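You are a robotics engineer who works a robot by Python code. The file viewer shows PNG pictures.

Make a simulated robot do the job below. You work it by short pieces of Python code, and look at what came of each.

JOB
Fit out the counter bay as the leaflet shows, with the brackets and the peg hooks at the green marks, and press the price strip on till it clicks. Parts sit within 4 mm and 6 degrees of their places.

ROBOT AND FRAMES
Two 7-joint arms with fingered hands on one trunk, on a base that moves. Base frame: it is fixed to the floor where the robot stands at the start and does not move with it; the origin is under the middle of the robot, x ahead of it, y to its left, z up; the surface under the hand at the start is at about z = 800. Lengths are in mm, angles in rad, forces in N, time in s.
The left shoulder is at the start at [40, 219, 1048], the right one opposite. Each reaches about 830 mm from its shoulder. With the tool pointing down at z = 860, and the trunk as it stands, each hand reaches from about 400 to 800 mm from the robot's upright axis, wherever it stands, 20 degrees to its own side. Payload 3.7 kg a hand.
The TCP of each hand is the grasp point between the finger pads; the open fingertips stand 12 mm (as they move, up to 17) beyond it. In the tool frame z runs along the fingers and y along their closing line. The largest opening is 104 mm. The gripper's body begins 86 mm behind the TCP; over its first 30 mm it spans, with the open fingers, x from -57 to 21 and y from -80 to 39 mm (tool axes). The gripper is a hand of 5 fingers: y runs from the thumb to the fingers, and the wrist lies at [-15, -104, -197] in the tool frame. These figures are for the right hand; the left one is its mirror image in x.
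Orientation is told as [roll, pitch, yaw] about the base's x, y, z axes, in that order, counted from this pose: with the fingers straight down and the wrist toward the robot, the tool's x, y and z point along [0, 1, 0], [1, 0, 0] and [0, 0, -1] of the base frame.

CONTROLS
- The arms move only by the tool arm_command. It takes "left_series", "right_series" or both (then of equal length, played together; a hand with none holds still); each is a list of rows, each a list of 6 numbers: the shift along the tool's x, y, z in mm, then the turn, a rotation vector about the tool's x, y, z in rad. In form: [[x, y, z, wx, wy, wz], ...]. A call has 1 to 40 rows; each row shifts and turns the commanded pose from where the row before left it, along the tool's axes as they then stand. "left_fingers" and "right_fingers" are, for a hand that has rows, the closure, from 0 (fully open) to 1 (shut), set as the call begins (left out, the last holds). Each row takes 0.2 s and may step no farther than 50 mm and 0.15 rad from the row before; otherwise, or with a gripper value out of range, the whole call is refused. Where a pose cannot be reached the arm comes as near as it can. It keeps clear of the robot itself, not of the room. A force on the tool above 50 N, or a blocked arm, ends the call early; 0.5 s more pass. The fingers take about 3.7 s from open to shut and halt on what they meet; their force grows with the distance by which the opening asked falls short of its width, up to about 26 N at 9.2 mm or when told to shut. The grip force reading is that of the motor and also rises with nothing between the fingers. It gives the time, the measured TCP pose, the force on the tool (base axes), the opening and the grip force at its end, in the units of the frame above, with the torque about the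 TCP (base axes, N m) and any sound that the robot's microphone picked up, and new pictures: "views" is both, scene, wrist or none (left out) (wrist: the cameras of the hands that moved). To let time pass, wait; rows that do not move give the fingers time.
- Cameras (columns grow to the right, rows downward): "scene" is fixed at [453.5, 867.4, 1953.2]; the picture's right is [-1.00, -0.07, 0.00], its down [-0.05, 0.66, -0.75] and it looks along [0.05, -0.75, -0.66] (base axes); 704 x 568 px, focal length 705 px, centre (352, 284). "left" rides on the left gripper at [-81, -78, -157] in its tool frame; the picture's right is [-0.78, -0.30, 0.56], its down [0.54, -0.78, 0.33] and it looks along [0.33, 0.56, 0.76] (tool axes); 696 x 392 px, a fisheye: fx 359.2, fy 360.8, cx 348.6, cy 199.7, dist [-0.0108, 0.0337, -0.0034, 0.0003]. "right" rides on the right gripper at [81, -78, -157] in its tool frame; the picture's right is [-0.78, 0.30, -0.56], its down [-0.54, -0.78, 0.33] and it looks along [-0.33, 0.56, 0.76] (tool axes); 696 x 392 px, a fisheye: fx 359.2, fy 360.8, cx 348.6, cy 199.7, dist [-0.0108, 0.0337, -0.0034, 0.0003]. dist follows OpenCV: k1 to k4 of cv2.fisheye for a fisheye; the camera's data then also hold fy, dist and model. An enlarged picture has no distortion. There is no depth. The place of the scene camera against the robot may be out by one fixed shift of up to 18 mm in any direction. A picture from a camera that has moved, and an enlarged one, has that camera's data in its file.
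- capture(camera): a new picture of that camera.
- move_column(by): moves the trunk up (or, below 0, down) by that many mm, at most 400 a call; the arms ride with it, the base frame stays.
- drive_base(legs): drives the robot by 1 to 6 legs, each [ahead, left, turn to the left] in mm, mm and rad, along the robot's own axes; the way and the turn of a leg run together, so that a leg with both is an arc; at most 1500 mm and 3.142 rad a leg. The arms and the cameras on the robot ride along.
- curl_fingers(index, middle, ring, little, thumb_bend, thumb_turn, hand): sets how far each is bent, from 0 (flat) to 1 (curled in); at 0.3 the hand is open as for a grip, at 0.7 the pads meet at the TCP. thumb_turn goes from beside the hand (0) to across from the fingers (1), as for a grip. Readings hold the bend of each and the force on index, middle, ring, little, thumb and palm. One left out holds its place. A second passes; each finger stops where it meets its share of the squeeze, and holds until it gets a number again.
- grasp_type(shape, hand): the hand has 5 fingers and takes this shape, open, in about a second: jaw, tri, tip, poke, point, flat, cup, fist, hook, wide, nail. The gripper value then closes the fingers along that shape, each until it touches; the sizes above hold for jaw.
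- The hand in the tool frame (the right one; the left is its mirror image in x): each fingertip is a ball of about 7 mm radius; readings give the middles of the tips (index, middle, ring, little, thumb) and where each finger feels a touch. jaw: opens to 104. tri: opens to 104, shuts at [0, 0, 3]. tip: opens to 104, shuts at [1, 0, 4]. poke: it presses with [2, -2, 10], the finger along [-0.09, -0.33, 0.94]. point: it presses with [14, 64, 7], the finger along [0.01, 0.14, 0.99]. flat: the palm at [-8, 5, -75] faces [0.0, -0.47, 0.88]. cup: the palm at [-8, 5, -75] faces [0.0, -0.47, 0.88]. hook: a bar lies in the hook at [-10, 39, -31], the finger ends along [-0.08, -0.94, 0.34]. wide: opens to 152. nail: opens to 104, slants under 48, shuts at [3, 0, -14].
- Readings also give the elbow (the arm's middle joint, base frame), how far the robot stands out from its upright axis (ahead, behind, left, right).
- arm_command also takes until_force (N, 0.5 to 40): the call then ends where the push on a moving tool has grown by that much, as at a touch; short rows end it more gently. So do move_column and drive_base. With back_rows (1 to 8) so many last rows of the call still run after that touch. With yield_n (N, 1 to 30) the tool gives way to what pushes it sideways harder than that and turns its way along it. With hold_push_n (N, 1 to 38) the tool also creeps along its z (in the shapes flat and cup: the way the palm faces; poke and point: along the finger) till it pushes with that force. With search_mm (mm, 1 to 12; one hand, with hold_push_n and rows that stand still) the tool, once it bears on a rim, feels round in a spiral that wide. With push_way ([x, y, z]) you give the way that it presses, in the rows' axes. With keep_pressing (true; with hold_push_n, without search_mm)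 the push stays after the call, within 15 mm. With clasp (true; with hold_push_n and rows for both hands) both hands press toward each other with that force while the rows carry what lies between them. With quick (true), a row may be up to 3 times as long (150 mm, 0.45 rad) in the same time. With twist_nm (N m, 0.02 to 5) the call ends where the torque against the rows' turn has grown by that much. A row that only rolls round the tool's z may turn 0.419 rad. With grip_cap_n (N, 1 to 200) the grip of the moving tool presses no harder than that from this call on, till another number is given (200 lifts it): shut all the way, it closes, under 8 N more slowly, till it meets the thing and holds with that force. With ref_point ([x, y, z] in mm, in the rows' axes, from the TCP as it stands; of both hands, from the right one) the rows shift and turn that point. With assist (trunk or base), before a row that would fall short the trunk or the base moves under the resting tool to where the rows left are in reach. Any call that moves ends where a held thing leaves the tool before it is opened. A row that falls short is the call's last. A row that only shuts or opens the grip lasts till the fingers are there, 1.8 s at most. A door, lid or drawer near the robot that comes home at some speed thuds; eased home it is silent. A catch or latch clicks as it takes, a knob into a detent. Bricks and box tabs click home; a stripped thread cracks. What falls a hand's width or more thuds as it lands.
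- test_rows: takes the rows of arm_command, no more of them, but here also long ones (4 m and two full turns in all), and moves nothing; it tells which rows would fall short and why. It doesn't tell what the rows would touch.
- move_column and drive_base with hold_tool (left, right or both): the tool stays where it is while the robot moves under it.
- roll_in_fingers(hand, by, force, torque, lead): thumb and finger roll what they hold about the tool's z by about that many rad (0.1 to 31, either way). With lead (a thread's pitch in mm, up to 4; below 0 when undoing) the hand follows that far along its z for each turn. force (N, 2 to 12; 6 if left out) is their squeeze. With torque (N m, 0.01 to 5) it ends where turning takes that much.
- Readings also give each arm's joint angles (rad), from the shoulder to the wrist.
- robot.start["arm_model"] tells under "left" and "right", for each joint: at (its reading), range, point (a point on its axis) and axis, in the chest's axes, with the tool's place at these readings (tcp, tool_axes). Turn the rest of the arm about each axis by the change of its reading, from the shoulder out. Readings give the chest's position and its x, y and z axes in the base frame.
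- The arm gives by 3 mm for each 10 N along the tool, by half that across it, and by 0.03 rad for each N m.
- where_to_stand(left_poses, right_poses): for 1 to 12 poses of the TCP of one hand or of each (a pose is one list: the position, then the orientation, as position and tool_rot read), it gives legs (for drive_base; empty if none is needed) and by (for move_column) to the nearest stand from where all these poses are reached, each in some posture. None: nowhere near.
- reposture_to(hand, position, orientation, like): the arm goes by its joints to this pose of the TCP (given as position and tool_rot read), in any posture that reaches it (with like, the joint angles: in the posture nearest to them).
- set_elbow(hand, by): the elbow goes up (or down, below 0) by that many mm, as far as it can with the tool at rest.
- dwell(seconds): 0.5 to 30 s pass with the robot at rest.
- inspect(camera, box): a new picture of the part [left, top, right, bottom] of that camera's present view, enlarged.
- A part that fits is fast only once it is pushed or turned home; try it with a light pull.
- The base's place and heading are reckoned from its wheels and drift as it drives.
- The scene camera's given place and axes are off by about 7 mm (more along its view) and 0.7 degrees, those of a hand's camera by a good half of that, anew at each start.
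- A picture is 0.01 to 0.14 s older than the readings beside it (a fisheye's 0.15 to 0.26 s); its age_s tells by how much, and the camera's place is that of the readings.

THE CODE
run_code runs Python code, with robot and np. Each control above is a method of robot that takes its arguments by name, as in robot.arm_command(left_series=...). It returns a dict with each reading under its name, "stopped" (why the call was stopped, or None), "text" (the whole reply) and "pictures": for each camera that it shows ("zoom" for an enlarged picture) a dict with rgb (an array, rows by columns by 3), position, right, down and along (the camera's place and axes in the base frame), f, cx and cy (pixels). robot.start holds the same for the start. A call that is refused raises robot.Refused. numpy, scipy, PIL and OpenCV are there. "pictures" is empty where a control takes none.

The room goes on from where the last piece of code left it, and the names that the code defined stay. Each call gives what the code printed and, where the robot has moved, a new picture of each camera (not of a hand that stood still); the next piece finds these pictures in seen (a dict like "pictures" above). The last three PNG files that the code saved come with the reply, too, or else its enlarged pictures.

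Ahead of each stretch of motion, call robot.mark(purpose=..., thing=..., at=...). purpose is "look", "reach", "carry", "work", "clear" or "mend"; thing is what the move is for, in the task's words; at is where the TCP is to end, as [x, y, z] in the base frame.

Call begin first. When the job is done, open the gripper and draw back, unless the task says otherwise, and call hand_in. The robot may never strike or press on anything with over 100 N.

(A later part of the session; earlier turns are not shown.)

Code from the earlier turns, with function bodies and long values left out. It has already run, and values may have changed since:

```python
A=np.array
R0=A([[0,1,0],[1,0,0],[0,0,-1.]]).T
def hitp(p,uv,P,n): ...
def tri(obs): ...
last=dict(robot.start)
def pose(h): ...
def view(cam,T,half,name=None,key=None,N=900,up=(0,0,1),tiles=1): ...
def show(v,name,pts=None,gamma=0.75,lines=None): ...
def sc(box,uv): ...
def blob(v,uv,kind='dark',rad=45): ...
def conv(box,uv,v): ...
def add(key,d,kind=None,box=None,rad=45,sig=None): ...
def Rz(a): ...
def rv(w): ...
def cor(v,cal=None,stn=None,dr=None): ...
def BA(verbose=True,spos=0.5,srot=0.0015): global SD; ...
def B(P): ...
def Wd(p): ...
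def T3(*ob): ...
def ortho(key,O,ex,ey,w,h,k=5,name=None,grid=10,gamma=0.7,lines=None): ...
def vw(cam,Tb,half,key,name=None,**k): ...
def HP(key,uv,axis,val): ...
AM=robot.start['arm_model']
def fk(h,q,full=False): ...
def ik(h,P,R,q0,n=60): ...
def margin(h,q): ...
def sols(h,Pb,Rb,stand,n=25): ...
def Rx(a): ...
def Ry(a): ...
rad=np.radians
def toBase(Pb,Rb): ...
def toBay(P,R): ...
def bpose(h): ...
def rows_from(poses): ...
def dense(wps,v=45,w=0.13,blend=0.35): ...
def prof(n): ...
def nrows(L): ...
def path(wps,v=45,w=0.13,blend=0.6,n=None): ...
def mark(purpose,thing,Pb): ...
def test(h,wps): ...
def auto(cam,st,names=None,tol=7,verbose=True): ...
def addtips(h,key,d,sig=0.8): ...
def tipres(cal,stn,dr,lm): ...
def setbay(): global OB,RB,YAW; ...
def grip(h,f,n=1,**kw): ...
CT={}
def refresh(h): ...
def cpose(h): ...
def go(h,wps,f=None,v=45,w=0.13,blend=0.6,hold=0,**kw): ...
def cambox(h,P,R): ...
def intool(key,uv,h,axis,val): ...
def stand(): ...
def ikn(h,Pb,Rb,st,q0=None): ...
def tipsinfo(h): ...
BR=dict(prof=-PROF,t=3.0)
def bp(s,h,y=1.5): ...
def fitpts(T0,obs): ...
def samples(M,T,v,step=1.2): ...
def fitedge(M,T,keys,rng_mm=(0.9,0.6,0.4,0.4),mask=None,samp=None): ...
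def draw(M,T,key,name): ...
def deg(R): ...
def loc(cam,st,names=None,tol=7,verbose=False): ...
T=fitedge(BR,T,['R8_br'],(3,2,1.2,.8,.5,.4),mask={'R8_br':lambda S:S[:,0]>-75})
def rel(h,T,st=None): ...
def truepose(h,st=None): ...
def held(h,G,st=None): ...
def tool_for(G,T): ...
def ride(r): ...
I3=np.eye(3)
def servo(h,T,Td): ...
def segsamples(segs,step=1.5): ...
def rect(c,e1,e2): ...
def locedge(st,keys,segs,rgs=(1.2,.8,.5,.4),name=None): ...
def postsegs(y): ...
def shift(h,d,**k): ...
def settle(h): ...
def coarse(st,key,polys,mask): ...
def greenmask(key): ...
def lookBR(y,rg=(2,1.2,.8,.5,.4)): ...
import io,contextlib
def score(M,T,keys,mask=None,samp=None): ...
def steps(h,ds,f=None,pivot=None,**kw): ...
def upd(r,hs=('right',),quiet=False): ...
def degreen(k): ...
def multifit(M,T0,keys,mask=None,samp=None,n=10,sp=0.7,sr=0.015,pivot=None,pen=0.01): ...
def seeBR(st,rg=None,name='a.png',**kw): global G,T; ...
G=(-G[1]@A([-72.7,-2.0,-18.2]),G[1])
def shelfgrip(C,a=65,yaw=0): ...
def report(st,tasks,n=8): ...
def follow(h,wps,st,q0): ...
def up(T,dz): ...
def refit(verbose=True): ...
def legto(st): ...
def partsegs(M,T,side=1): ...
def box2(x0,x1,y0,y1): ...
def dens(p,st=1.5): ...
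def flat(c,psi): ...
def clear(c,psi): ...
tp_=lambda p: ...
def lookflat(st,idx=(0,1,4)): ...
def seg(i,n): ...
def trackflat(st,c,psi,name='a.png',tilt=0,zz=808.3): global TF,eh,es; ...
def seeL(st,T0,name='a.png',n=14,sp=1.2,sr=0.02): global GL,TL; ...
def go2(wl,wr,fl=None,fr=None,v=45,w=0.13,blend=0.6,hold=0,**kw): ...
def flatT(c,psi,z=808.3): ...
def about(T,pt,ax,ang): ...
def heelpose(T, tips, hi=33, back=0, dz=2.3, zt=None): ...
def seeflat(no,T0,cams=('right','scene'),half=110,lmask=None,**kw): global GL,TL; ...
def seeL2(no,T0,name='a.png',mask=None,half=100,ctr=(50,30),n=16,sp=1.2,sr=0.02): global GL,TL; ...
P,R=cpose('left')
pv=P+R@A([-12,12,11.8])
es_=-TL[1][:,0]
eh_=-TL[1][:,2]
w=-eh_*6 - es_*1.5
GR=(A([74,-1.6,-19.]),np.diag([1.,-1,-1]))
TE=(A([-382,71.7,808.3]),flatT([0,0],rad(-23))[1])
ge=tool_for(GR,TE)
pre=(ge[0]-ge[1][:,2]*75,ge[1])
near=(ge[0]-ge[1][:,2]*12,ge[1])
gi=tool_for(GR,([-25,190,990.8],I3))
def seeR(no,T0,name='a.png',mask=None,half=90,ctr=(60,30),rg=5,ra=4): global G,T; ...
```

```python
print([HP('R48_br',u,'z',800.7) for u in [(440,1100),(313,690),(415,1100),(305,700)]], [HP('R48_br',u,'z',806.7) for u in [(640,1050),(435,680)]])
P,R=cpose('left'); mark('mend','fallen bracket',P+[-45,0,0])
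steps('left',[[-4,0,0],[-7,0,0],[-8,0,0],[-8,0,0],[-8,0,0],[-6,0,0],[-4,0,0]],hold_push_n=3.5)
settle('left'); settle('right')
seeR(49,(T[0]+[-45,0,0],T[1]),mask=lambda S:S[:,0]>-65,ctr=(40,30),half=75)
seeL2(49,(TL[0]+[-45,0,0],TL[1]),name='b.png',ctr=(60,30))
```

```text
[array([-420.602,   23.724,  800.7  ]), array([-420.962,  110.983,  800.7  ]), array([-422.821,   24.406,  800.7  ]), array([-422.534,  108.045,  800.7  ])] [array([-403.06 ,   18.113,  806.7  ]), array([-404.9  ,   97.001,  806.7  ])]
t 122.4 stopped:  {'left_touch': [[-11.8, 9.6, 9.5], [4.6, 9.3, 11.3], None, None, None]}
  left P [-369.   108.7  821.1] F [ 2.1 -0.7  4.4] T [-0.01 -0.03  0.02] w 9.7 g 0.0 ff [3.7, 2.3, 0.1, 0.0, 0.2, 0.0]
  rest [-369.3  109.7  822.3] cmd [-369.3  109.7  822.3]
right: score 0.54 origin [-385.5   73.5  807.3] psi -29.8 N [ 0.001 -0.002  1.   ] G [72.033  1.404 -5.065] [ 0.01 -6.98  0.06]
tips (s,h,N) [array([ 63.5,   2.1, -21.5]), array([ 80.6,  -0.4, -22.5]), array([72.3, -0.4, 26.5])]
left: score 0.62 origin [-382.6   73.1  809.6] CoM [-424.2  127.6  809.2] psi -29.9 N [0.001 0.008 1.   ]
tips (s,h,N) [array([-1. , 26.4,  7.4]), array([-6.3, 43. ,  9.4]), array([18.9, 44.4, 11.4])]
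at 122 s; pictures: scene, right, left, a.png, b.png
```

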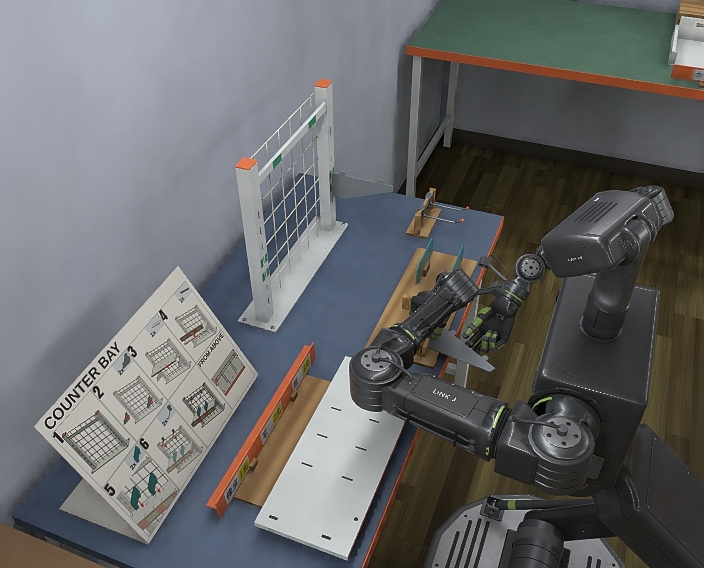

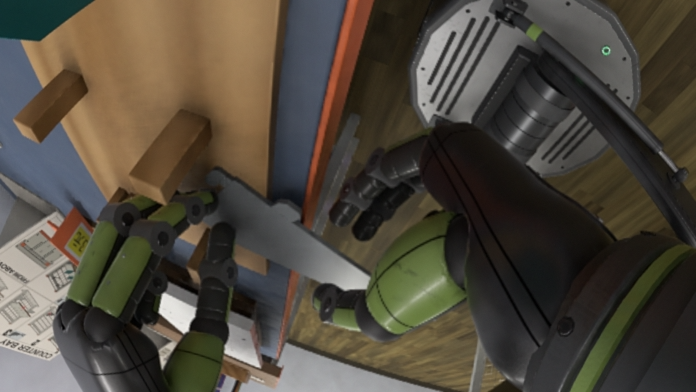

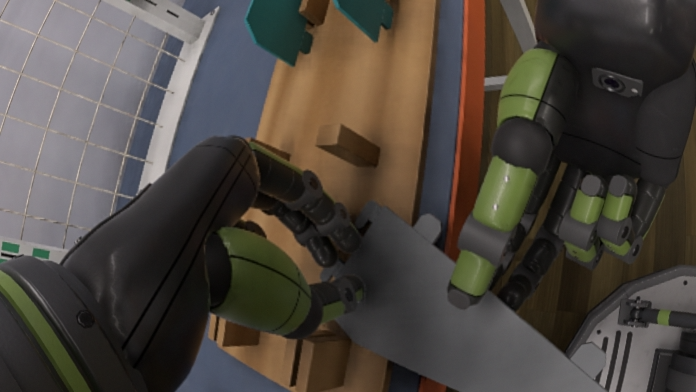

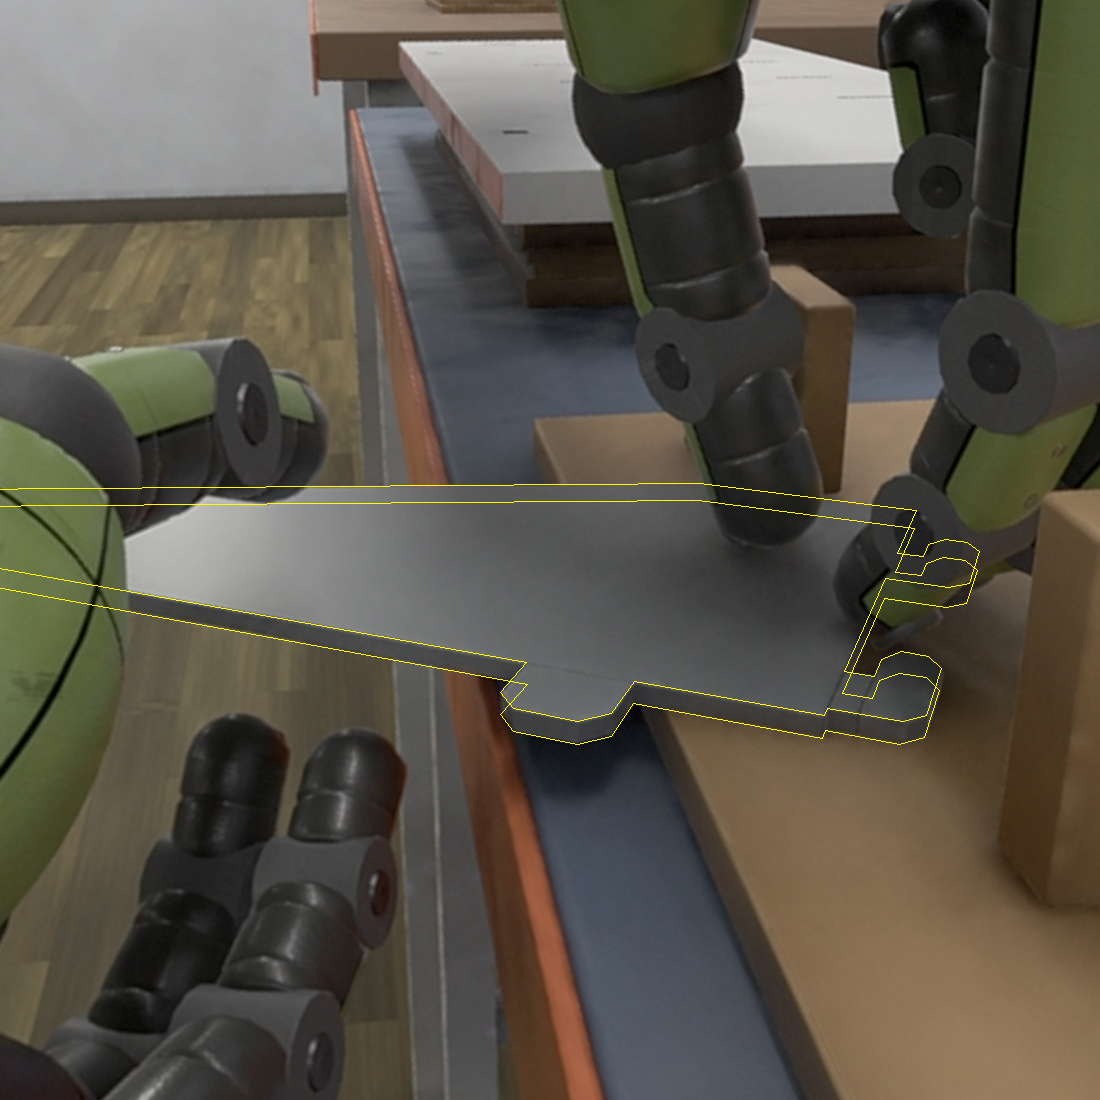

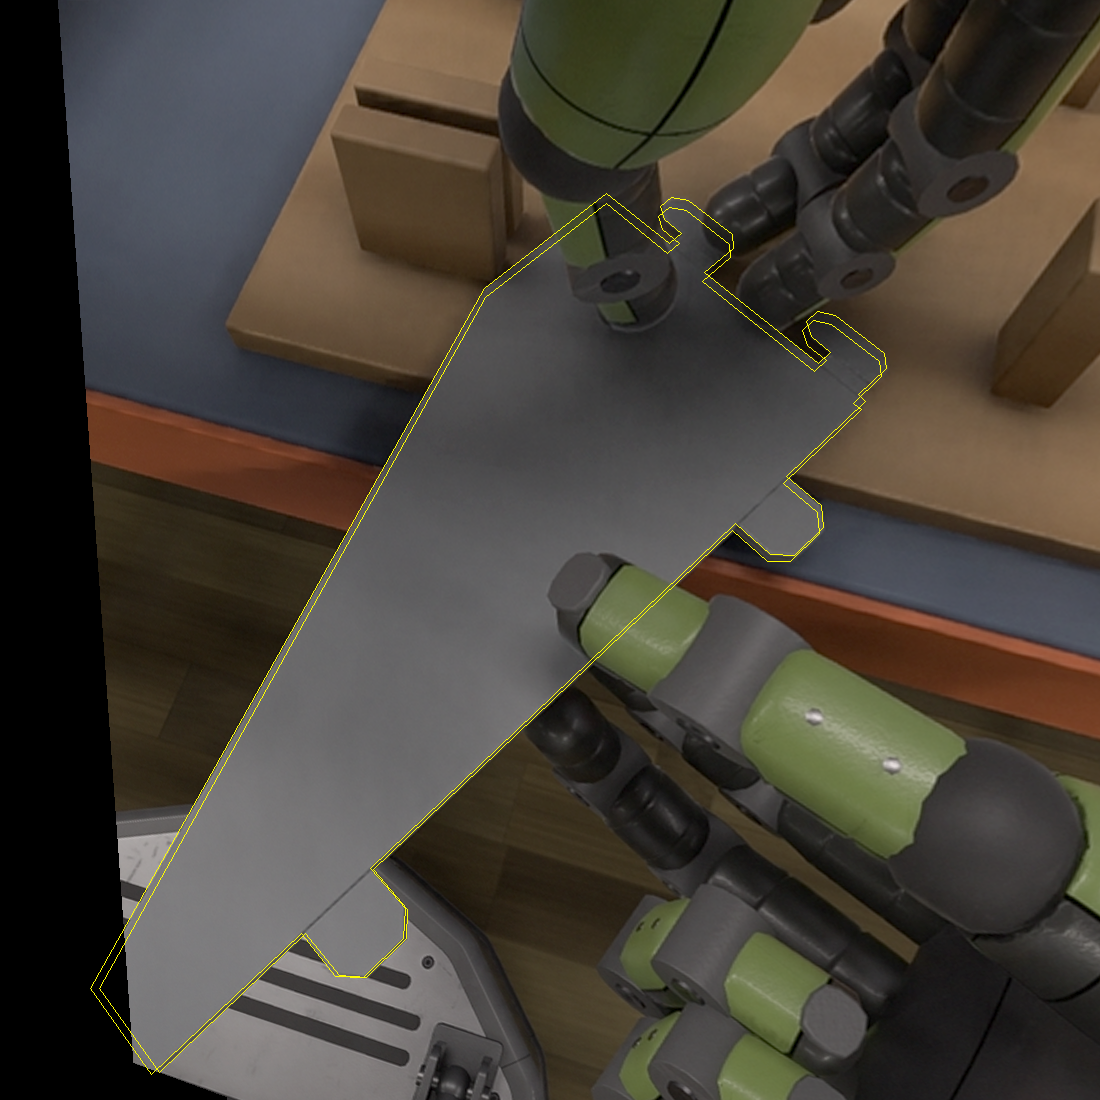

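```python
def Gth(s,h,th,y=-1.6):
    c,sn=np.cos(rad(th)),np.sin(rad(th)); R=A([[c,0,sn],[0,-1,0],[sn,0,-c]]); return (A([0,y,0])-R@bp(s,h,0),R)
for th in (0,4,8,12):
    g=tool_for(Gth(78,18.5,th),T); print(th,g[0]); test('right',[g])
    print(follow('right',[g],stand(),last['right_joint angles'])[0][:3])
print(stand(),last['right_joint angles'])
```

```text
0 [-444.023  128.305  805.874]
right hand would fall short: row 1 (row 1: joint 4 at its end (1 is at the shoulder); short by 6.0 mm and 0.035 rad; the last pose is in reach with the trunk moved by 50.0 mm; with assist the robot looks for a place from which the rows are in reach)
right fingertips at the last pose, as now bent (base frame): [[304.0, -246.0, 785.0], [293.0, -233.0, 784.0], [238.0, -261.0, 815.0], [226.0, -256.0, 816.0], [298.0, -240.0, 833.0]]
(np.float64(0.05199469099714218), np.float64(0.0), array([ 1.183,  1.741, -2.   ,  2.513,  1.334, -0.182,  2.644]))
4 [-444.023  128.305  805.874]
right hand would fall short: row 1 (row 1: joint 4 at its end (1 is at the shoulder); short by 11.0 mm and 0.087 rad; the last pose is in reach with the trunk moved by 50.0 mm; with assist the robot looks for a place from which the rows are in reach)
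right fingertips at the last pose, as now bent (base frame): [[304.0, -246.0, 785.0], [293.0, -233.0, 784.0], [237.0, -256.0, 815.0], [225.0, -252.0, 816.0], [298.0, -240.0, 833.0]]
(np.float64(0.12642700432852205), np.float64(0.0), array([ 1.449,  1.782, -2.279,  2.513,  0.966, -0.217,  3.   ]))
8 [-444.023  128.305  805.874]
right hand would fall short: row 1 (row 1: joint 4 at its end (1 is at the shoulder); short by 14.0 mm and 0.157 rad; the last pose is in reach with the trunk moved by 50.0 mm; with assist the robot looks for a place from which the rows are in reach)
right fingertips at the last pose, as now bent (base frame): [[304.0, -247.0, 785.0], [294.0, -233.0, 784.0], [236.0, -252.0, 815.0], [225.0, -247.0, 816.0], [298.0, -240.0, 833.0]]
(np.float64(0.20959856652916528), np.float64(0.0), array([ 1.796,  1.91 , -2.566,  2.513,  0.917, -0.341,  3.002]))
12 [-444.023  128.305  805.874]
right hand would fall short: row 1 (row 1: joint 4 at its end (1 is at the shoulder); short by 16.0 mm and 0.209 rad; the last pose is in reach with the trunk moved by 50.0 mm; with assist the robot looks for a place from which the rows are in reach)
right fingertips at the last pose, as now bent (base frame): [[303.0, -248.0, 785.0], [295.0, -233.0, 784.0], [235.0, -248.0, 815.0], [224.0, -242.0, 816.0], [298.0, -240.0, 833.0]]
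(np.float64(0.35506357566690194), np.float64(0.0), array([ 1.912,  2.058, -2.566,  2.513,  0.904, -0.452,  2.992]))
(np.float64(-716.4961748010401), np.float64(298.8460982202395), np.float64(-0.00328018133332666), np.float64(1049.9940381471238)) [1.609, 1.868, -2.255, 2.449, 1.941, -0.494, 1.995]
at 122 s; pictures: scene
```

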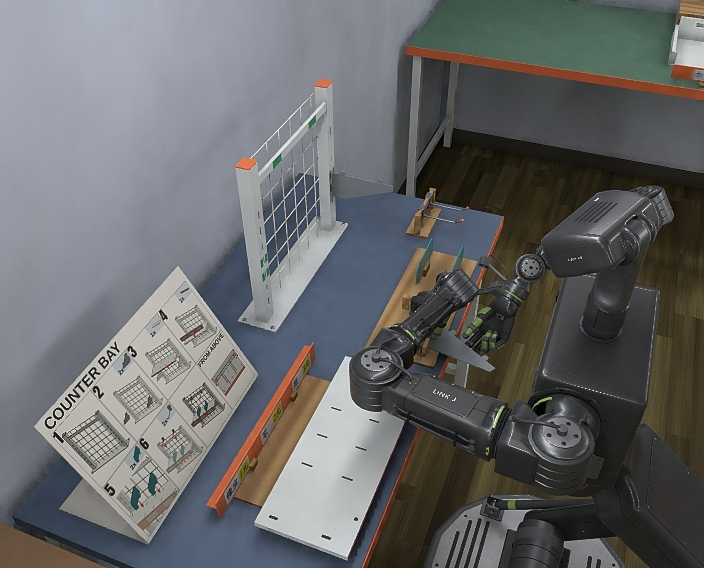

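```python
print(AM['right']['range'])
s0=stand()
for th in (-7,0,6,13):
    g=tool_for(Gth(78,18.5,th),([0,190,980.8],I3)); g2=tool_for(Gth(78,18.5,th),([0,190,990.8],I3))
    for dx in (0,50,100):
        row=[]
        for z in (1050,1130,1220):
            s=sols('right',*g2,(s0[0]+dx,s0[1],0,z),n=8); row.append(round(s[0][0],2) if s else None)
        print(th,dx,row)
for z in (1100,1130,1160,1200):
    for th in (0,6,13):
        g=tool_for(Gth(78,18.5,th),T); s=sols('right',*g,(s0[0],s0[1],0,z),n=8); print(z,th,(round(s[0][0],2),s[0][1].round(2)) if s else None)
```

```text
[[-1.15192, 2.96706], [-0.40143, 2.56563], [-2.56563, 2.56563], [0.03491, 2.51327], [-2.86234, 2.86234], [-2.00713, 2.00713], [-3.00197, 3.00197]]
-7 0 [None, None, None]
-7 50 [np.float64(0.0), np.float64(0.07), np.float64(0.2)]
-7 100 [np.float64(0.06), np.float64(0.0), np.float64(0.15)]
0 0 [None, None, None]
0 50 [np.float64(0.1), np.float64(0.1), np.float64(0.24)]
0 100 [np.float64(0.22), np.float64(0.15), np.float64(0.09)]
6 0 [np.float64(0.1), np.float64(0.22), np.float64(0.24)]
6 50 [np.float64(0.12), np.float64(0.07), np.float64(0.19)]
6 100 [np.float64(0.17), np.float64(0.03), np.float64(0.23)]
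13 0 [np.float64(0.12), np.float64(0.26), np.float64(0.29)]
13 50 [np.float64(0.29), np.float64(0.06), np.float64(0.13)]
13 100 [np.float64(0.01), np.float64(0.24), np.float64(0.15)]
1100 0 (np.float64(0.1), array([ 0.72,  1.6 , -1.73,  2.42, -0.19, -0.05, -2.2 ]))
1100 6 (np.float64(0.05), array([-0.37,  1.59, -0.7 ,  2.46, -0.7 , -0.22, -1.67]))
1100 13 (np.float64(0.0), array([-0.19,  1.55, -0.95,  2.51, -0.67, -0.38, -1.71]))
1130 0 (np.float64(0.11), array([-0.37, -0.24,  0.67,  2.33,  1.04, -1.89,  1.74]))
1130 6 (np.float64(0.14), array([ 0.77,  1.5 , -1.91,  2.38, -0.9 , -0.24, -1.51]))
1130 13 (np.float64(0.09), array([2.66, 1.72, 2.47, 2.42, 2.54, 0.33, 1.29]))
1160 0 (np.float64(0.27), array([ 0.  ,  1.43, -1.09,  2.24, -1.01, -0.04, -1.49]))
1160 6 (np.float64(0.23), array([-0.27,  1.39, -0.86,  2.28, -0.66, -0.15, -1.84]))
1160 13 (np.float64(0.19), array([ 0.68,  1.39, -1.95,  2.33,  2.16,  0.46,  1.73]))
1200 0 (np.float64(0.4), array([-0.52,  1.16, -0.48,  2.11,  1.61, -0.21,  1.99]))
1200 6 (np.float64(0.36), array([-0.5 ,  1.18, -0.58,  2.15, -2.42,  0.09, -0.22]))
1200 13 (np.float64(0.32), array([ 0.28,  1.31, -1.55,  2.19, -1.07, -0.4 , -1.39]))
at 122 s; pictures: none, as the robot has not moved
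```

```python
print({k:v for k,v in last.items() if 'stand' in k or 'robot' in k})
GR=Gth(77.5,18.5,-7); g=tool_for(GR,T); gc=servo('right',bpose('right'),g); print(g[0],gc[0]); test('right',[g])
mark('reach','bracket',g[0])
go('right',[gc],v=10,until_force=4)
settle('right')
seeR(50,T,mask=lambda S:S[:,0]>-65,ctr=(40,30),half=75,rg=3,ra=1)
```

```text
{'robot x, y, heading': [85.0, 7.6, -0.315], 'stands out': [414.0, 404.0, 276.0, 602.0]}
[-443.589  128.057  805.873] [-441.021  129.032  803.65 ]
every row is in reach
right fingertips at the last pose, as now bent (base frame): [[305.0, -245.0, 785.0], [292.0, -234.0, 784.0], [241.0, -268.0, 815.0], [229.0, -265.0, 816.0], [298.0, -240.0, 833.0]]
t 123.9 stopped:  {'left_touch': [[-9.5, 9.8, 9.6], [6.0, 11.3, 10.9], None, None, [-3.9, -17.0, 12.6]]}
  right P [-442.5  125.9  808.4] F [-0.3 -0.1  0.3] T [ 0.   -0.01 -0.01] w 33.0 g 0.1 ff [0.1, 0.0, 0.0, 0.0, 0.0, 0.1]
  rows 4 rest [-443.1  127.8  806.7] err [-2.1 -1.3  3.1] [1. 4. 2.]
right: score 0.52 origin [-385.3   74.3  808. ] psi -30.0 N [0.004 0.    1.   ] G [ 74.038  -1.48  -26.851] [-0.09 -0.15 -0.06]
tips (s,h,N) [array([ 68.1,  23.3, -24.5]), array([ 85.2,  20.7, -25.5]), array([77. , 20.7, 23.5])]
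at 124 s; pictures: scene, right, a.png
```

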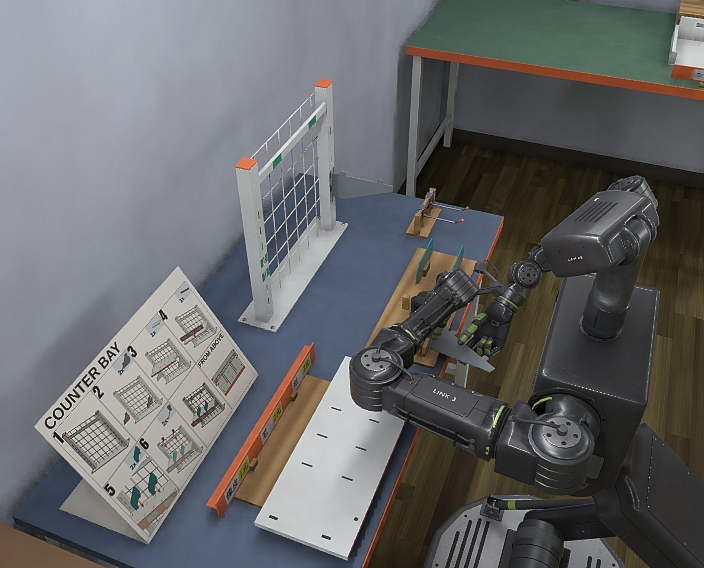

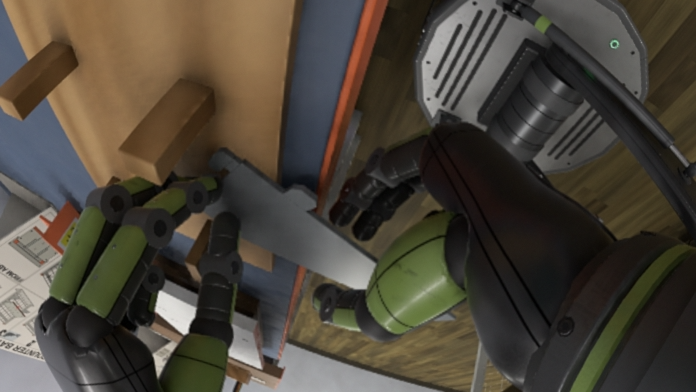

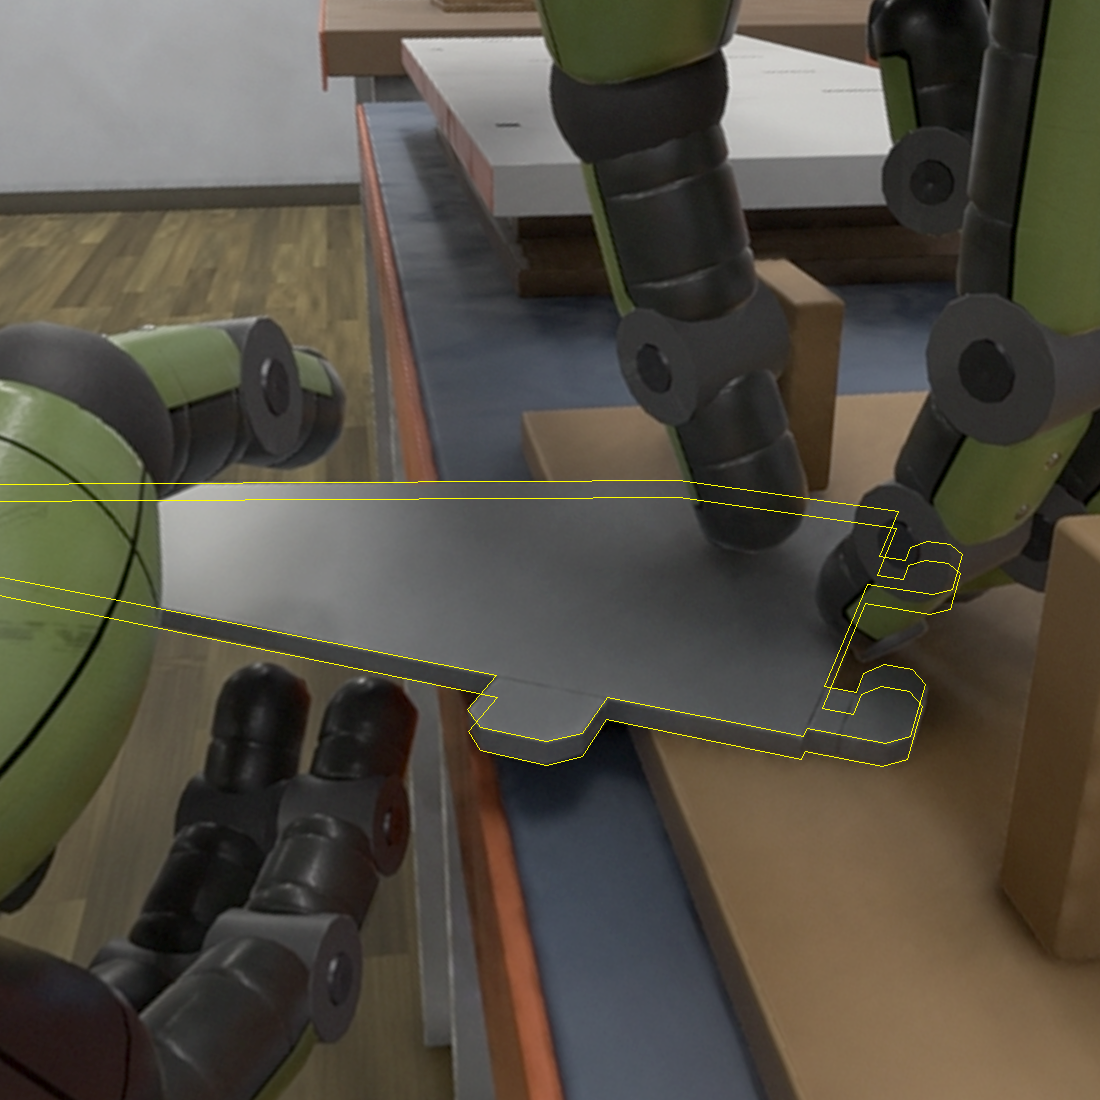

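```python
grip('right',1.0,grip_cap_n=17)
print(last.get('right_touch')); tipsinfo('right')
```

```text
t 126.0 stopped:  {'left_touch': [[-10.1, 9.7, 10.2], [6.8, 10.0, 12.1], None, None, None], 'right_touch': [[6.8, -0.1, 4.0], [-6.0, 0.6, 4.0], None, None, [0.2, -2.6, 2.6]]}
  right P [-442.3  126.7  805.9] F [-0.2  0.2 -0.2] T [-0.03  0.01 -0.01] w 0.0 g 17.1 ff [8.0, 9.5, 0.0, 0.0, 15.2, 0.1]
[[6.8, -0.1, 4.0], [-6.0, 0.6, 4.0], None, None, [0.2, -2.6, 2.6]]
  tips [[6.8, 4.0, 3.0], [-6.1, 3.9, 3.9], [-24.7, -7.2, -60.5], [-36.2, -8.1, -65.9], [0.1, -7.9, 3.2]] bend [0.7, 0.71, 0.99, 0.99, 0.69, 1.0]
at 126 s; pictures: scene, right
```

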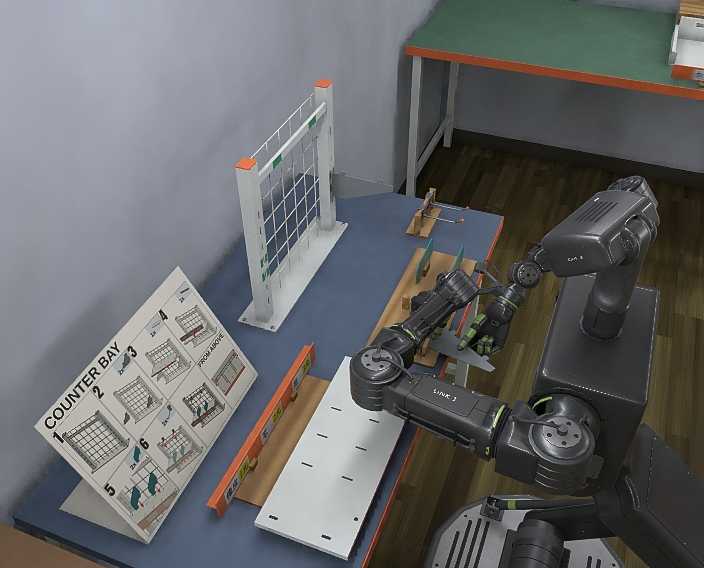

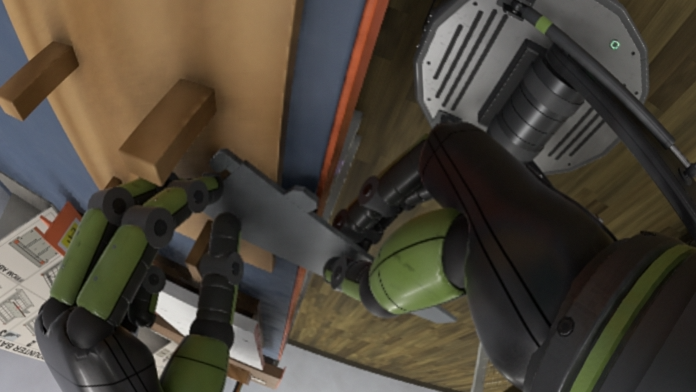

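```python
settle('right'); seeR(51,T,mask=lambda S:S[:,0]>-62,ctr=(40,30),half=75,rg=2,ra=1)
s0=stand(); Pr,Rr=bpose('right')
for S2 in [(-640,400,0,1130),(-640,400,0,1180),(-620,400,0,1150),(-640,450,0,1150),(-620,480,0,1130),(-640,350,0,1150)]:
    d=A([S2[0]-s0[0],S2[1]-s0[1],S2[3]-s0[3]]); p=Pr+d
    g0=tool_for(G,([-70,190,990.8],I3)); g1=tool_for(G,([0,190,990.8],I3)); g2=tool_for(G,([0,190,980.8],I3))
    sg=shelfgrip([-310,480,837.3],70)
    wps=[(p+[70,-10,10],Rr),g0,g1,g2,(g2[0]+[-30,0,50],g2[1]),(sg['right'][0]+[0,-30,70],sg['right'][1]),sg['right']]
    print(S2)
    for o in follow('right',wps,S2,last['right_joint angles']): print('  ',round(o[0],3),round(o[1],2),o[2].round(2),o[3].round(0))
    for o in follow('left',[up(sg['left'],100),sg['left']],S2,last['left_joint angles'])[1:]: print('  L',round(o[0],3),round(o[1],2),o[2].round(2),o[3].round(0))
vw('scene',[60,300,900],250,'S51_wall','b.png',N=900);
```

```text
right: score 0.53 origin [-385.7   73.4  807.9] psi -28.9 N [0.021 0.    1.   ] G [ 73.636  -2.018 -27.338] [-0.5   0.99 -0.87]
tips (s,h,N) [array([69.5, 23.2, -6.9]), array([82.5, 22.8, -7. ]), array([76.4, 22.6,  4.9])]
(-640, 400, 0, 1130)
   0.0 0.21 [ 1.24  1.58 -1.79  2.3   2.03 -0.41  2.11] [-586. -135. 1122.]
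   0.0 0.17 [ 2.01  0.4  -2.11  1.51  1.7  -1.84  2.46] [-325.   74. 1249.]
   0.0 0.18 [ 1.92  0.26 -2.11  1.11  1.65 -1.82  2.21] [-303.  118. 1226.]
   0.0 0.19 [ 1.89  0.26 -2.1   1.11  1.63 -1.82  2.22] [-301.  117. 1220.]
   0.0 0.14 [ 2.04  0.32 -2.12  1.27  1.72 -1.87  2.27] [-321.  101. 1260.]
   0.0 0.24 [ 1.48  1.35 -1.7   2.28  1.81 -0.97  2.36] [-510. -122. 1121.]
   0.0 0.29 [ 1.2   1.21 -1.65  2.22  1.57 -0.84  2.46] [-478. -107. 1083.]
  L 0.0 0.53 [ 0.88  1.54 -1.31  1.99  1.98 -0.99  1.76] [-574.  937. 1115.]
(-640, 400, 0, 1180)
   0.0 0.21 [ 1.24  1.58 -1.79  2.3   2.03 -0.41  2.11] [-586. -135. 1172.]
   0.0 0.19 [ 1.87  0.42 -2.06  1.52  1.6  -1.82  2.51] [-313.   69. 1260.]
   0.0 0.22 [ 1.8   0.27 -2.07  1.12  1.56 -1.79  2.26] [-295.  114. 1243.]
   0.0 0.22 [ 1.78  0.28 -2.06  1.12  1.54 -1.78  2.27] [-294.  114. 1236.]
   0.0 0.17 [ 1.92  0.34 -2.08  1.3   1.63 -1.84  2.34] [-310.   94. 1277.]
   0.0 0.29 [ 1.28  1.31 -1.67  2.23  1.7  -0.88  2.33] [-504. -119. 1151.]
   0.0 0.38 [ 1.03  1.16 -1.61  2.13  1.48 -0.77  2.41] [-475. -100. 1105.]
  L 0.0 0.61 [ 0.75  1.47 -1.3   1.9   1.95 -0.9   1.69] [-560.  934. 1145.]
(-620, 400, 0, 1150)
   0.0 0.21 [ 1.24  1.58 -1.79  2.3   2.03 -0.41  2.11] [-566. -135. 1142.]
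   0.0 0.18 [ 1.98  0.44 -2.1   1.62  1.68 -1.82  2.54] [-306.   63. 1260.]
   0.0 0.21 [ 1.91  0.31 -2.12  1.25  1.64 -1.8   2.31] [-286.  103. 1244.]
   0.0 0.21 [ 1.89  0.31 -2.11  1.25  1.63 -1.79  2.32] [-284.  102. 1237.]
   0.0 0.16 [ 2.03  0.36 -2.12  1.4   1.72 -1.84  2.37] [-304.   87. 1277.]
   0.0 0.18 [ 1.41  1.38 -1.71  2.33  1.73 -0.92  2.37] [-502. -125. 1136.]
   0.0 0.26 [ 1.11  1.23 -1.65  2.25  1.47 -0.79  2.48] [-467. -109. 1095.]
  L 0.0 0.5 [ 0.83  1.57 -1.35  2.01  1.97 -0.91  1.72] [-561.  938. 1139.]
(-640, 450, 0, 1150)
   0.0 0.21 [ 1.24  1.58 -1.79  2.3   2.03 -0.41  2.11] [-586.  -85. 1142.]
   0.0 0.16 [ 1.95  0.55 -2.07  1.56  1.57 -1.84  2.41] [-336.   82. 1245.]
   0.0 0.21 [ 1.87  0.39 -2.08  1.17  1.54 -1.8   2.18] [-310.  129. 1230.]
   0.0 0.21 [ 1.85  0.39 -2.07  1.17  1.52 -1.79  2.19] [-308.  128. 1223.]
   0.0 0.15 [ 1.99  0.45 -2.09  1.33  1.6  -1.86  2.24] [-328.  110. 1262.]
   0.0 0.32 [ 1.39  1.46 -1.68  2.19  1.88 -0.99  2.13] [-546.  -80. 1140.]
   0.0 0.37 [ 1.13  1.32 -1.63  2.14  1.69 -0.82  2.2 ] [-512.  -70. 1108.]
  L 0.0 0.46 [ 0.82  1.44 -1.29  2.06  1.83 -0.91  1.95] [-551.  983. 1112.]
(-620, 480, 0, 1130)
   0.0 0.21 [ 1.24  1.58 -1.79  2.3   2.03 -0.41  2.11] [-566.  -55. 1122.]
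   0.0 0.14 [ 2.02  0.66 -2.09  1.67  1.56 -1.87  2.39] [-339.   83. 1236.]
   0.0 0.2 [ 1.95  0.5  -2.1   1.3   1.54 -1.81  2.18] [-309.  126. 1227.]
   0.0 0.2 [ 1.93  0.5  -2.09  1.31  1.53 -1.8   2.19] [-307.  126. 1221.]
   0.0 0.14 [ 2.07  0.55 -2.12  1.44  1.61 -1.87  2.22] [-330.  111. 1256.]
   0.0 0.29 [ 1.48  1.6  -1.71  2.22  1.96 -1.08  2.03] [-568.  -55. 1128.]
   0.0 0.32 [ 1.19  1.46 -1.66  2.2   1.78 -0.86  2.08] [-530.  -50. 1110.]
  L 0.0 0.31 [ 0.87  1.45 -1.31  2.2   1.74 -0.9   2.12] [-533. 1014. 1097.]
(-640, 350, 0, 1150)
   0.0 0.21 [ 1.24  1.58 -1.79  2.3   2.03 -0.41  2.11] [-586. -185. 1142.]
   0.0 0.19 [ 1.96  0.27 -2.1   1.45  1.75 -1.82  2.53] [-308.   65. 1259.]
   0.0 0.18 [ 1.86  0.14 -2.11  1.03  1.68 -1.82  2.27] [-293.  107. 1232.]
   0.0 0.19 [ 1.84  0.14 -2.1   1.03  1.66 -1.82  2.28] [-291.  106. 1225.]
   0.0 0.14 [ 1.99  0.19 -2.11  1.21  1.76 -1.87  2.34] [-307.   89. 1268.]
   0.0 0.22 [ 1.43  1.18 -1.72  2.3   1.64 -0.88  2.58] [-462. -153. 1129.]
   0.0 0.31 [ 1.11  1.04 -1.61  2.2   1.38 -0.83  2.67] [-440. -131. 1072.]
  L 0.0 0.69 [ 0.85  1.56 -1.34  1.83  2.08 -1.02  1.54] [-579.  888. 1138.]
at 126 s; pictures: a.png, b.png
```

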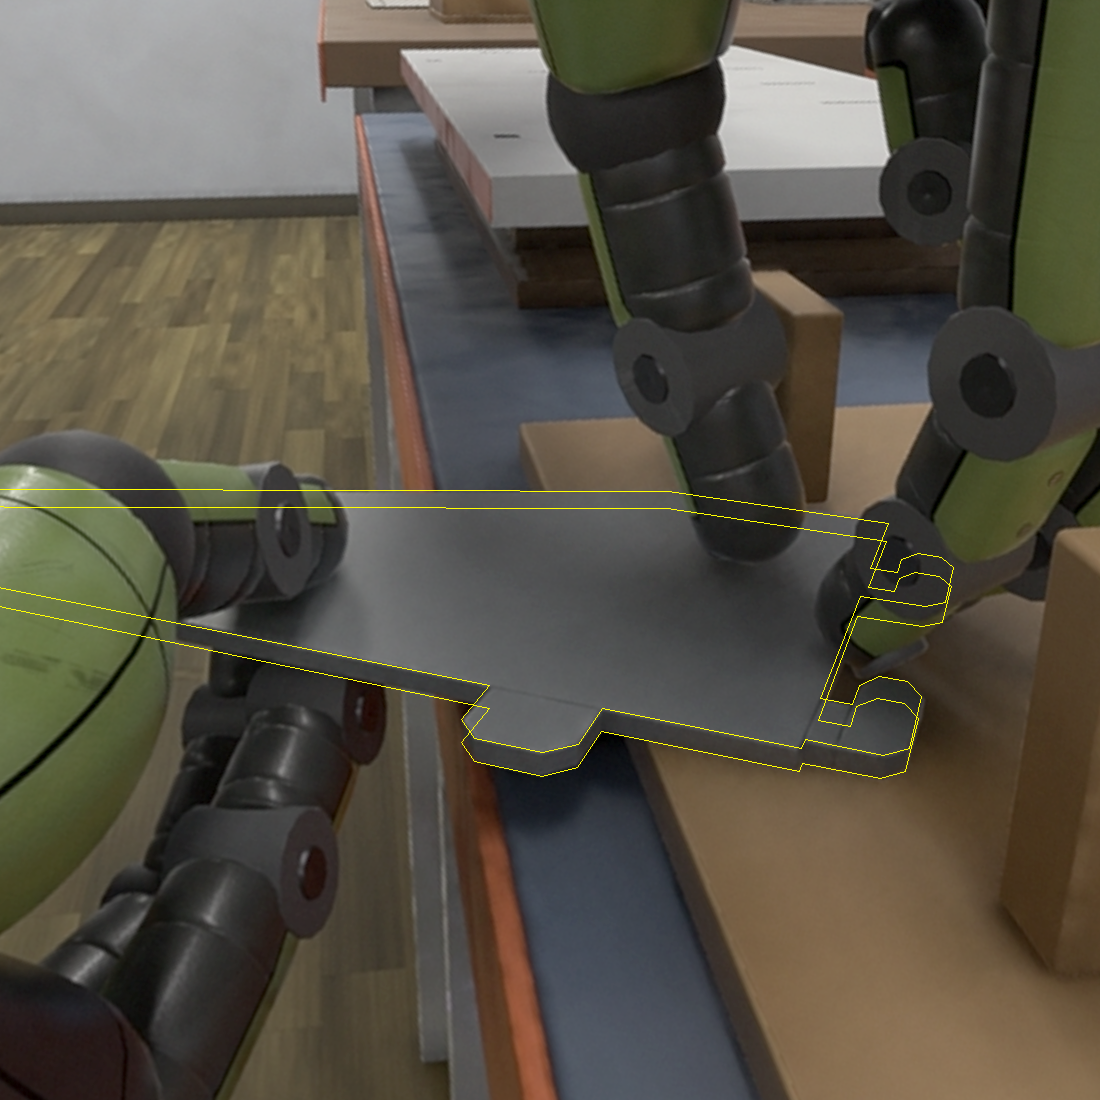

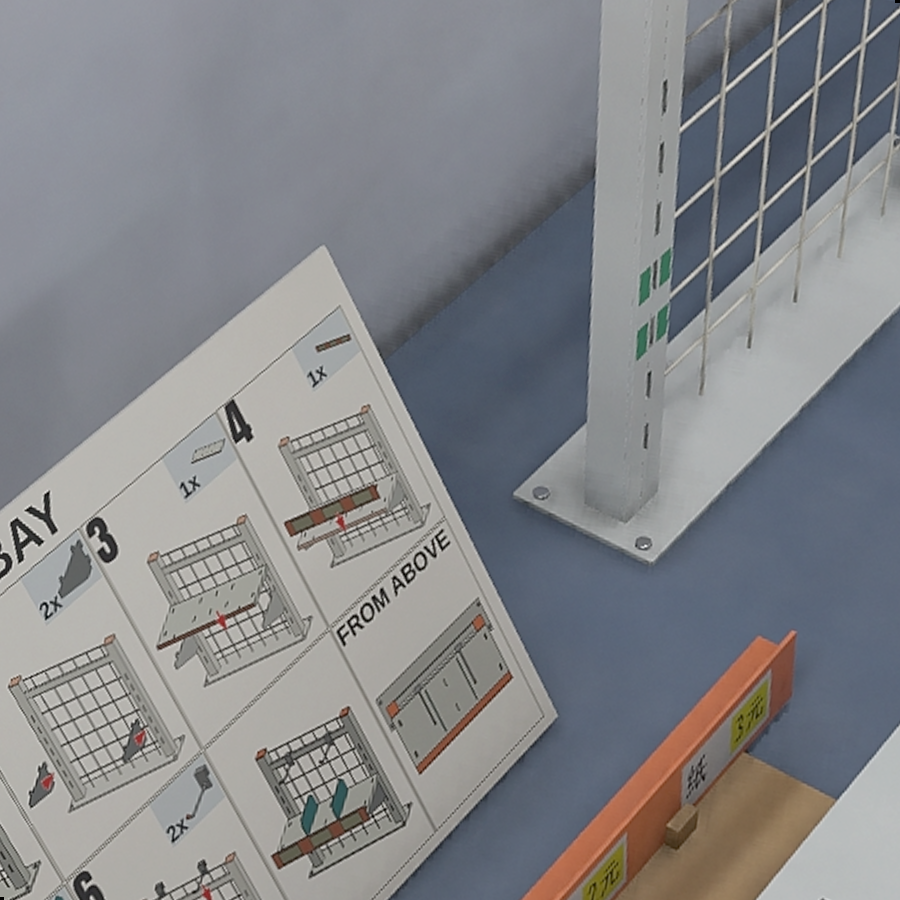

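```python
print('leaflet corner',HP('S51_wall',(558,717),'z',800.7),HP('S51_wall',(375,898),'z',800.7),'table back',HP('S51_wall',(500,258),'z',800.7))
S2=(-640,400,0,1170); d2=A([S2[0]-s0[0],S2[1]-s0[1],S2[3]-s0[3]])
def camuv(h,P,R,X):
    c,Rc=CT[h]; v=(R@Rc).T@(A(X,float)-(P+R@c)); th=np.arctan2(np.hypot(v[0],v[1]),v[2]); r=th*(1-0.0108*th**2+0.0337*th**4)*360/np.hypot(v[0],v[1]); return (A([348.6+r*v[0],199.7+r*v[1]]).round(0)),(P+R@c).round(0)
Pl,Rl=bpose('left'); print(Rl)
for Pk in ([-290,600,1000],[-280,560,990]):
  for yw in (-50,-70,-90):
    for pt in (0,15,30,45):
        Rk=Rz(rad(yw))@Ry(rad(-pt))@R0
        print(Pk,yw,pt,camuv('left',A(Pk),Rk,[0,190,960]))
```

```text
leaflet corner [-52.259 353.646 800.7  ] [-47.038 512.758 800.7  ] table back [208.664  42.737 800.7  ]
[[ 0.793  0.608  0.043]
 [ 0.601 -0.791  0.114]
 [ 0.104 -0.065 -0.992]]
[-290, 600, 1000] -50 0 (array([290., -29.]), array([-403.,  607., 1157.]))
[-290, 600, 1000] -50 15 (array([341.,  26.]), array([-427.,  636., 1131.]))
[-290, 600, 1000] -50 30 (array([387.,  82.]), array([-446.,  659., 1097.]))
[-290, 600, 1000] -50 45 (array([430., 140.]), array([-459.,  674., 1056.]))
[-290, 600, 1000] -70 0 (array([215.,  46.]), array([-394.,  645., 1157.]))
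[-290, 600, 1000] -70 15 (array([267.,  92.]), array([-407.,  680., 1131.]))
[-290, 600, 1000] -70 30 (array([314., 141.]), array([-417.,  709., 1097.]))
[-290, 600, 1000] -70 45 (array([355., 193.]), array([-424.,  727., 1056.]))
[-290, 600, 1000] -90 0 (array([158., 133.]), array([-372.,  677., 1157.]))
[-290, 600, 1000] -90 15 (array([206., 167.]), array([-372.,  715., 1131.]))
[-290, 600, 1000] -90 30 (array([247., 206.]), array([-372.,  745., 1097.]))
[-290, 600, 1000] -90 45 (array([284., 249.]), array([-372.,  766., 1056.]))
[-280, 560, 990] -50 0 (array([280., -19.]), array([-393.,  567., 1147.]))
[-280, 560, 990] -50 15 (array([331.,  34.]), array([-417.,  596., 1121.]))
[-280, 560, 990] -50 30 (array([377.,  88.]), array([-436.,  619., 1087.]))
[-280, 560, 990] -50 45 (array([419., 144.]), array([-449.,  634., 1046.]))
[-280, 560, 990] -70 0 (array([209.,  57.]), array([-384.,  605., 1147.]))
[-280, 560, 990] -70 15 (array([260., 100.]), array([-397.,  640., 1121.]))
[-280, 560, 990] -70 30 (array([306., 146.]), array([-407.,  669., 1087.]))
[-280, 560, 990] -70 45 (array([346., 196.]), array([-414.,  687., 1046.]))
[-280, 560, 990] -90 0 (array([155., 143.]), array([-362.,  637., 1147.]))
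[-280, 560, 990] -90 15 (array([201., 174.]), array([-362.,  675., 1121.]))
[-280, 560, 990] -90 30 (array([241., 211.]), array([-362.,  705., 1087.]))
[-280, 560, 990] -90 45 (array([276., 252.]), array([-362.,  726., 1046.]))
at 126 s; pictures: none, as the robot has not moved
```

```python
Rk=Rz(rad(-58))@Ry(rad(-16))@R0; Pk=A([-280,570,1040.]); print(camuv('left',Pk,Rk,[0,190,960]))
P,R=cpose('left'); wl=[(P+[4,0,60],R),(P+[10,70,100],R),(Pk-d2,Rk)]
test('left',wl); mark('clear','bracket',Pk-d2)
go('left',wl)
settle('right'); seeR(52,T,mask=lambda S:S[:,0]>-62,ctr=(40,30),half=75,rg=2,ra=1); print(last['right_wrist_force'],last['right_finger forces'])
```

```text
(array([326.,  79.]), array([-412.,  626., 1169.]))
every row is in reach
left fingertips at the last pose, as now bent (base frame): [[477.0, 43.0, 919.0], [495.0, 47.0, 918.0], [502.0, 85.0, 971.0], [513.0, 90.0, 976.0], [480.0, 69.0, 913.0]]
t 129.4 stopped:  {'right_touch': [[10.1, 0.0, 4.0], [-6.4, 0.2, 3.8], None, None, [0.9, -3.3, 3.2]]}
  left P [-355.5  468.3  919.2] F [0.3 0.7 0.9] T [-0.01 -0.   -0.03] w 11.3 g 0.0 ff [0.0, 0.0, 0.1, 0.1, 0.1, 0.0]
  rows 12 rest [-355.3  469.   916.9] err [ 1.4  0.4 -3.5] [-0.  4.  7.]
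right: score 0.67 origin [-387.    73.9  807.6] psi -31.5 N [-0.005 -0.015  1.   ] G [ 73.5    -1.013 -27.852] [ 1.05 -1.67 -0.15]
tips (s,h,N) [array([68. , 22.1, -6. ]), array([83.5, 19.3, -5.5]), array([76.6, 19.2,  6.3])]
[0.2, 0.6, -0.4] [7.2, 9.7, 0.1, 0.0, 15.4, 0.0]
at 129 s; pictures: scene, right, left, a.png
```

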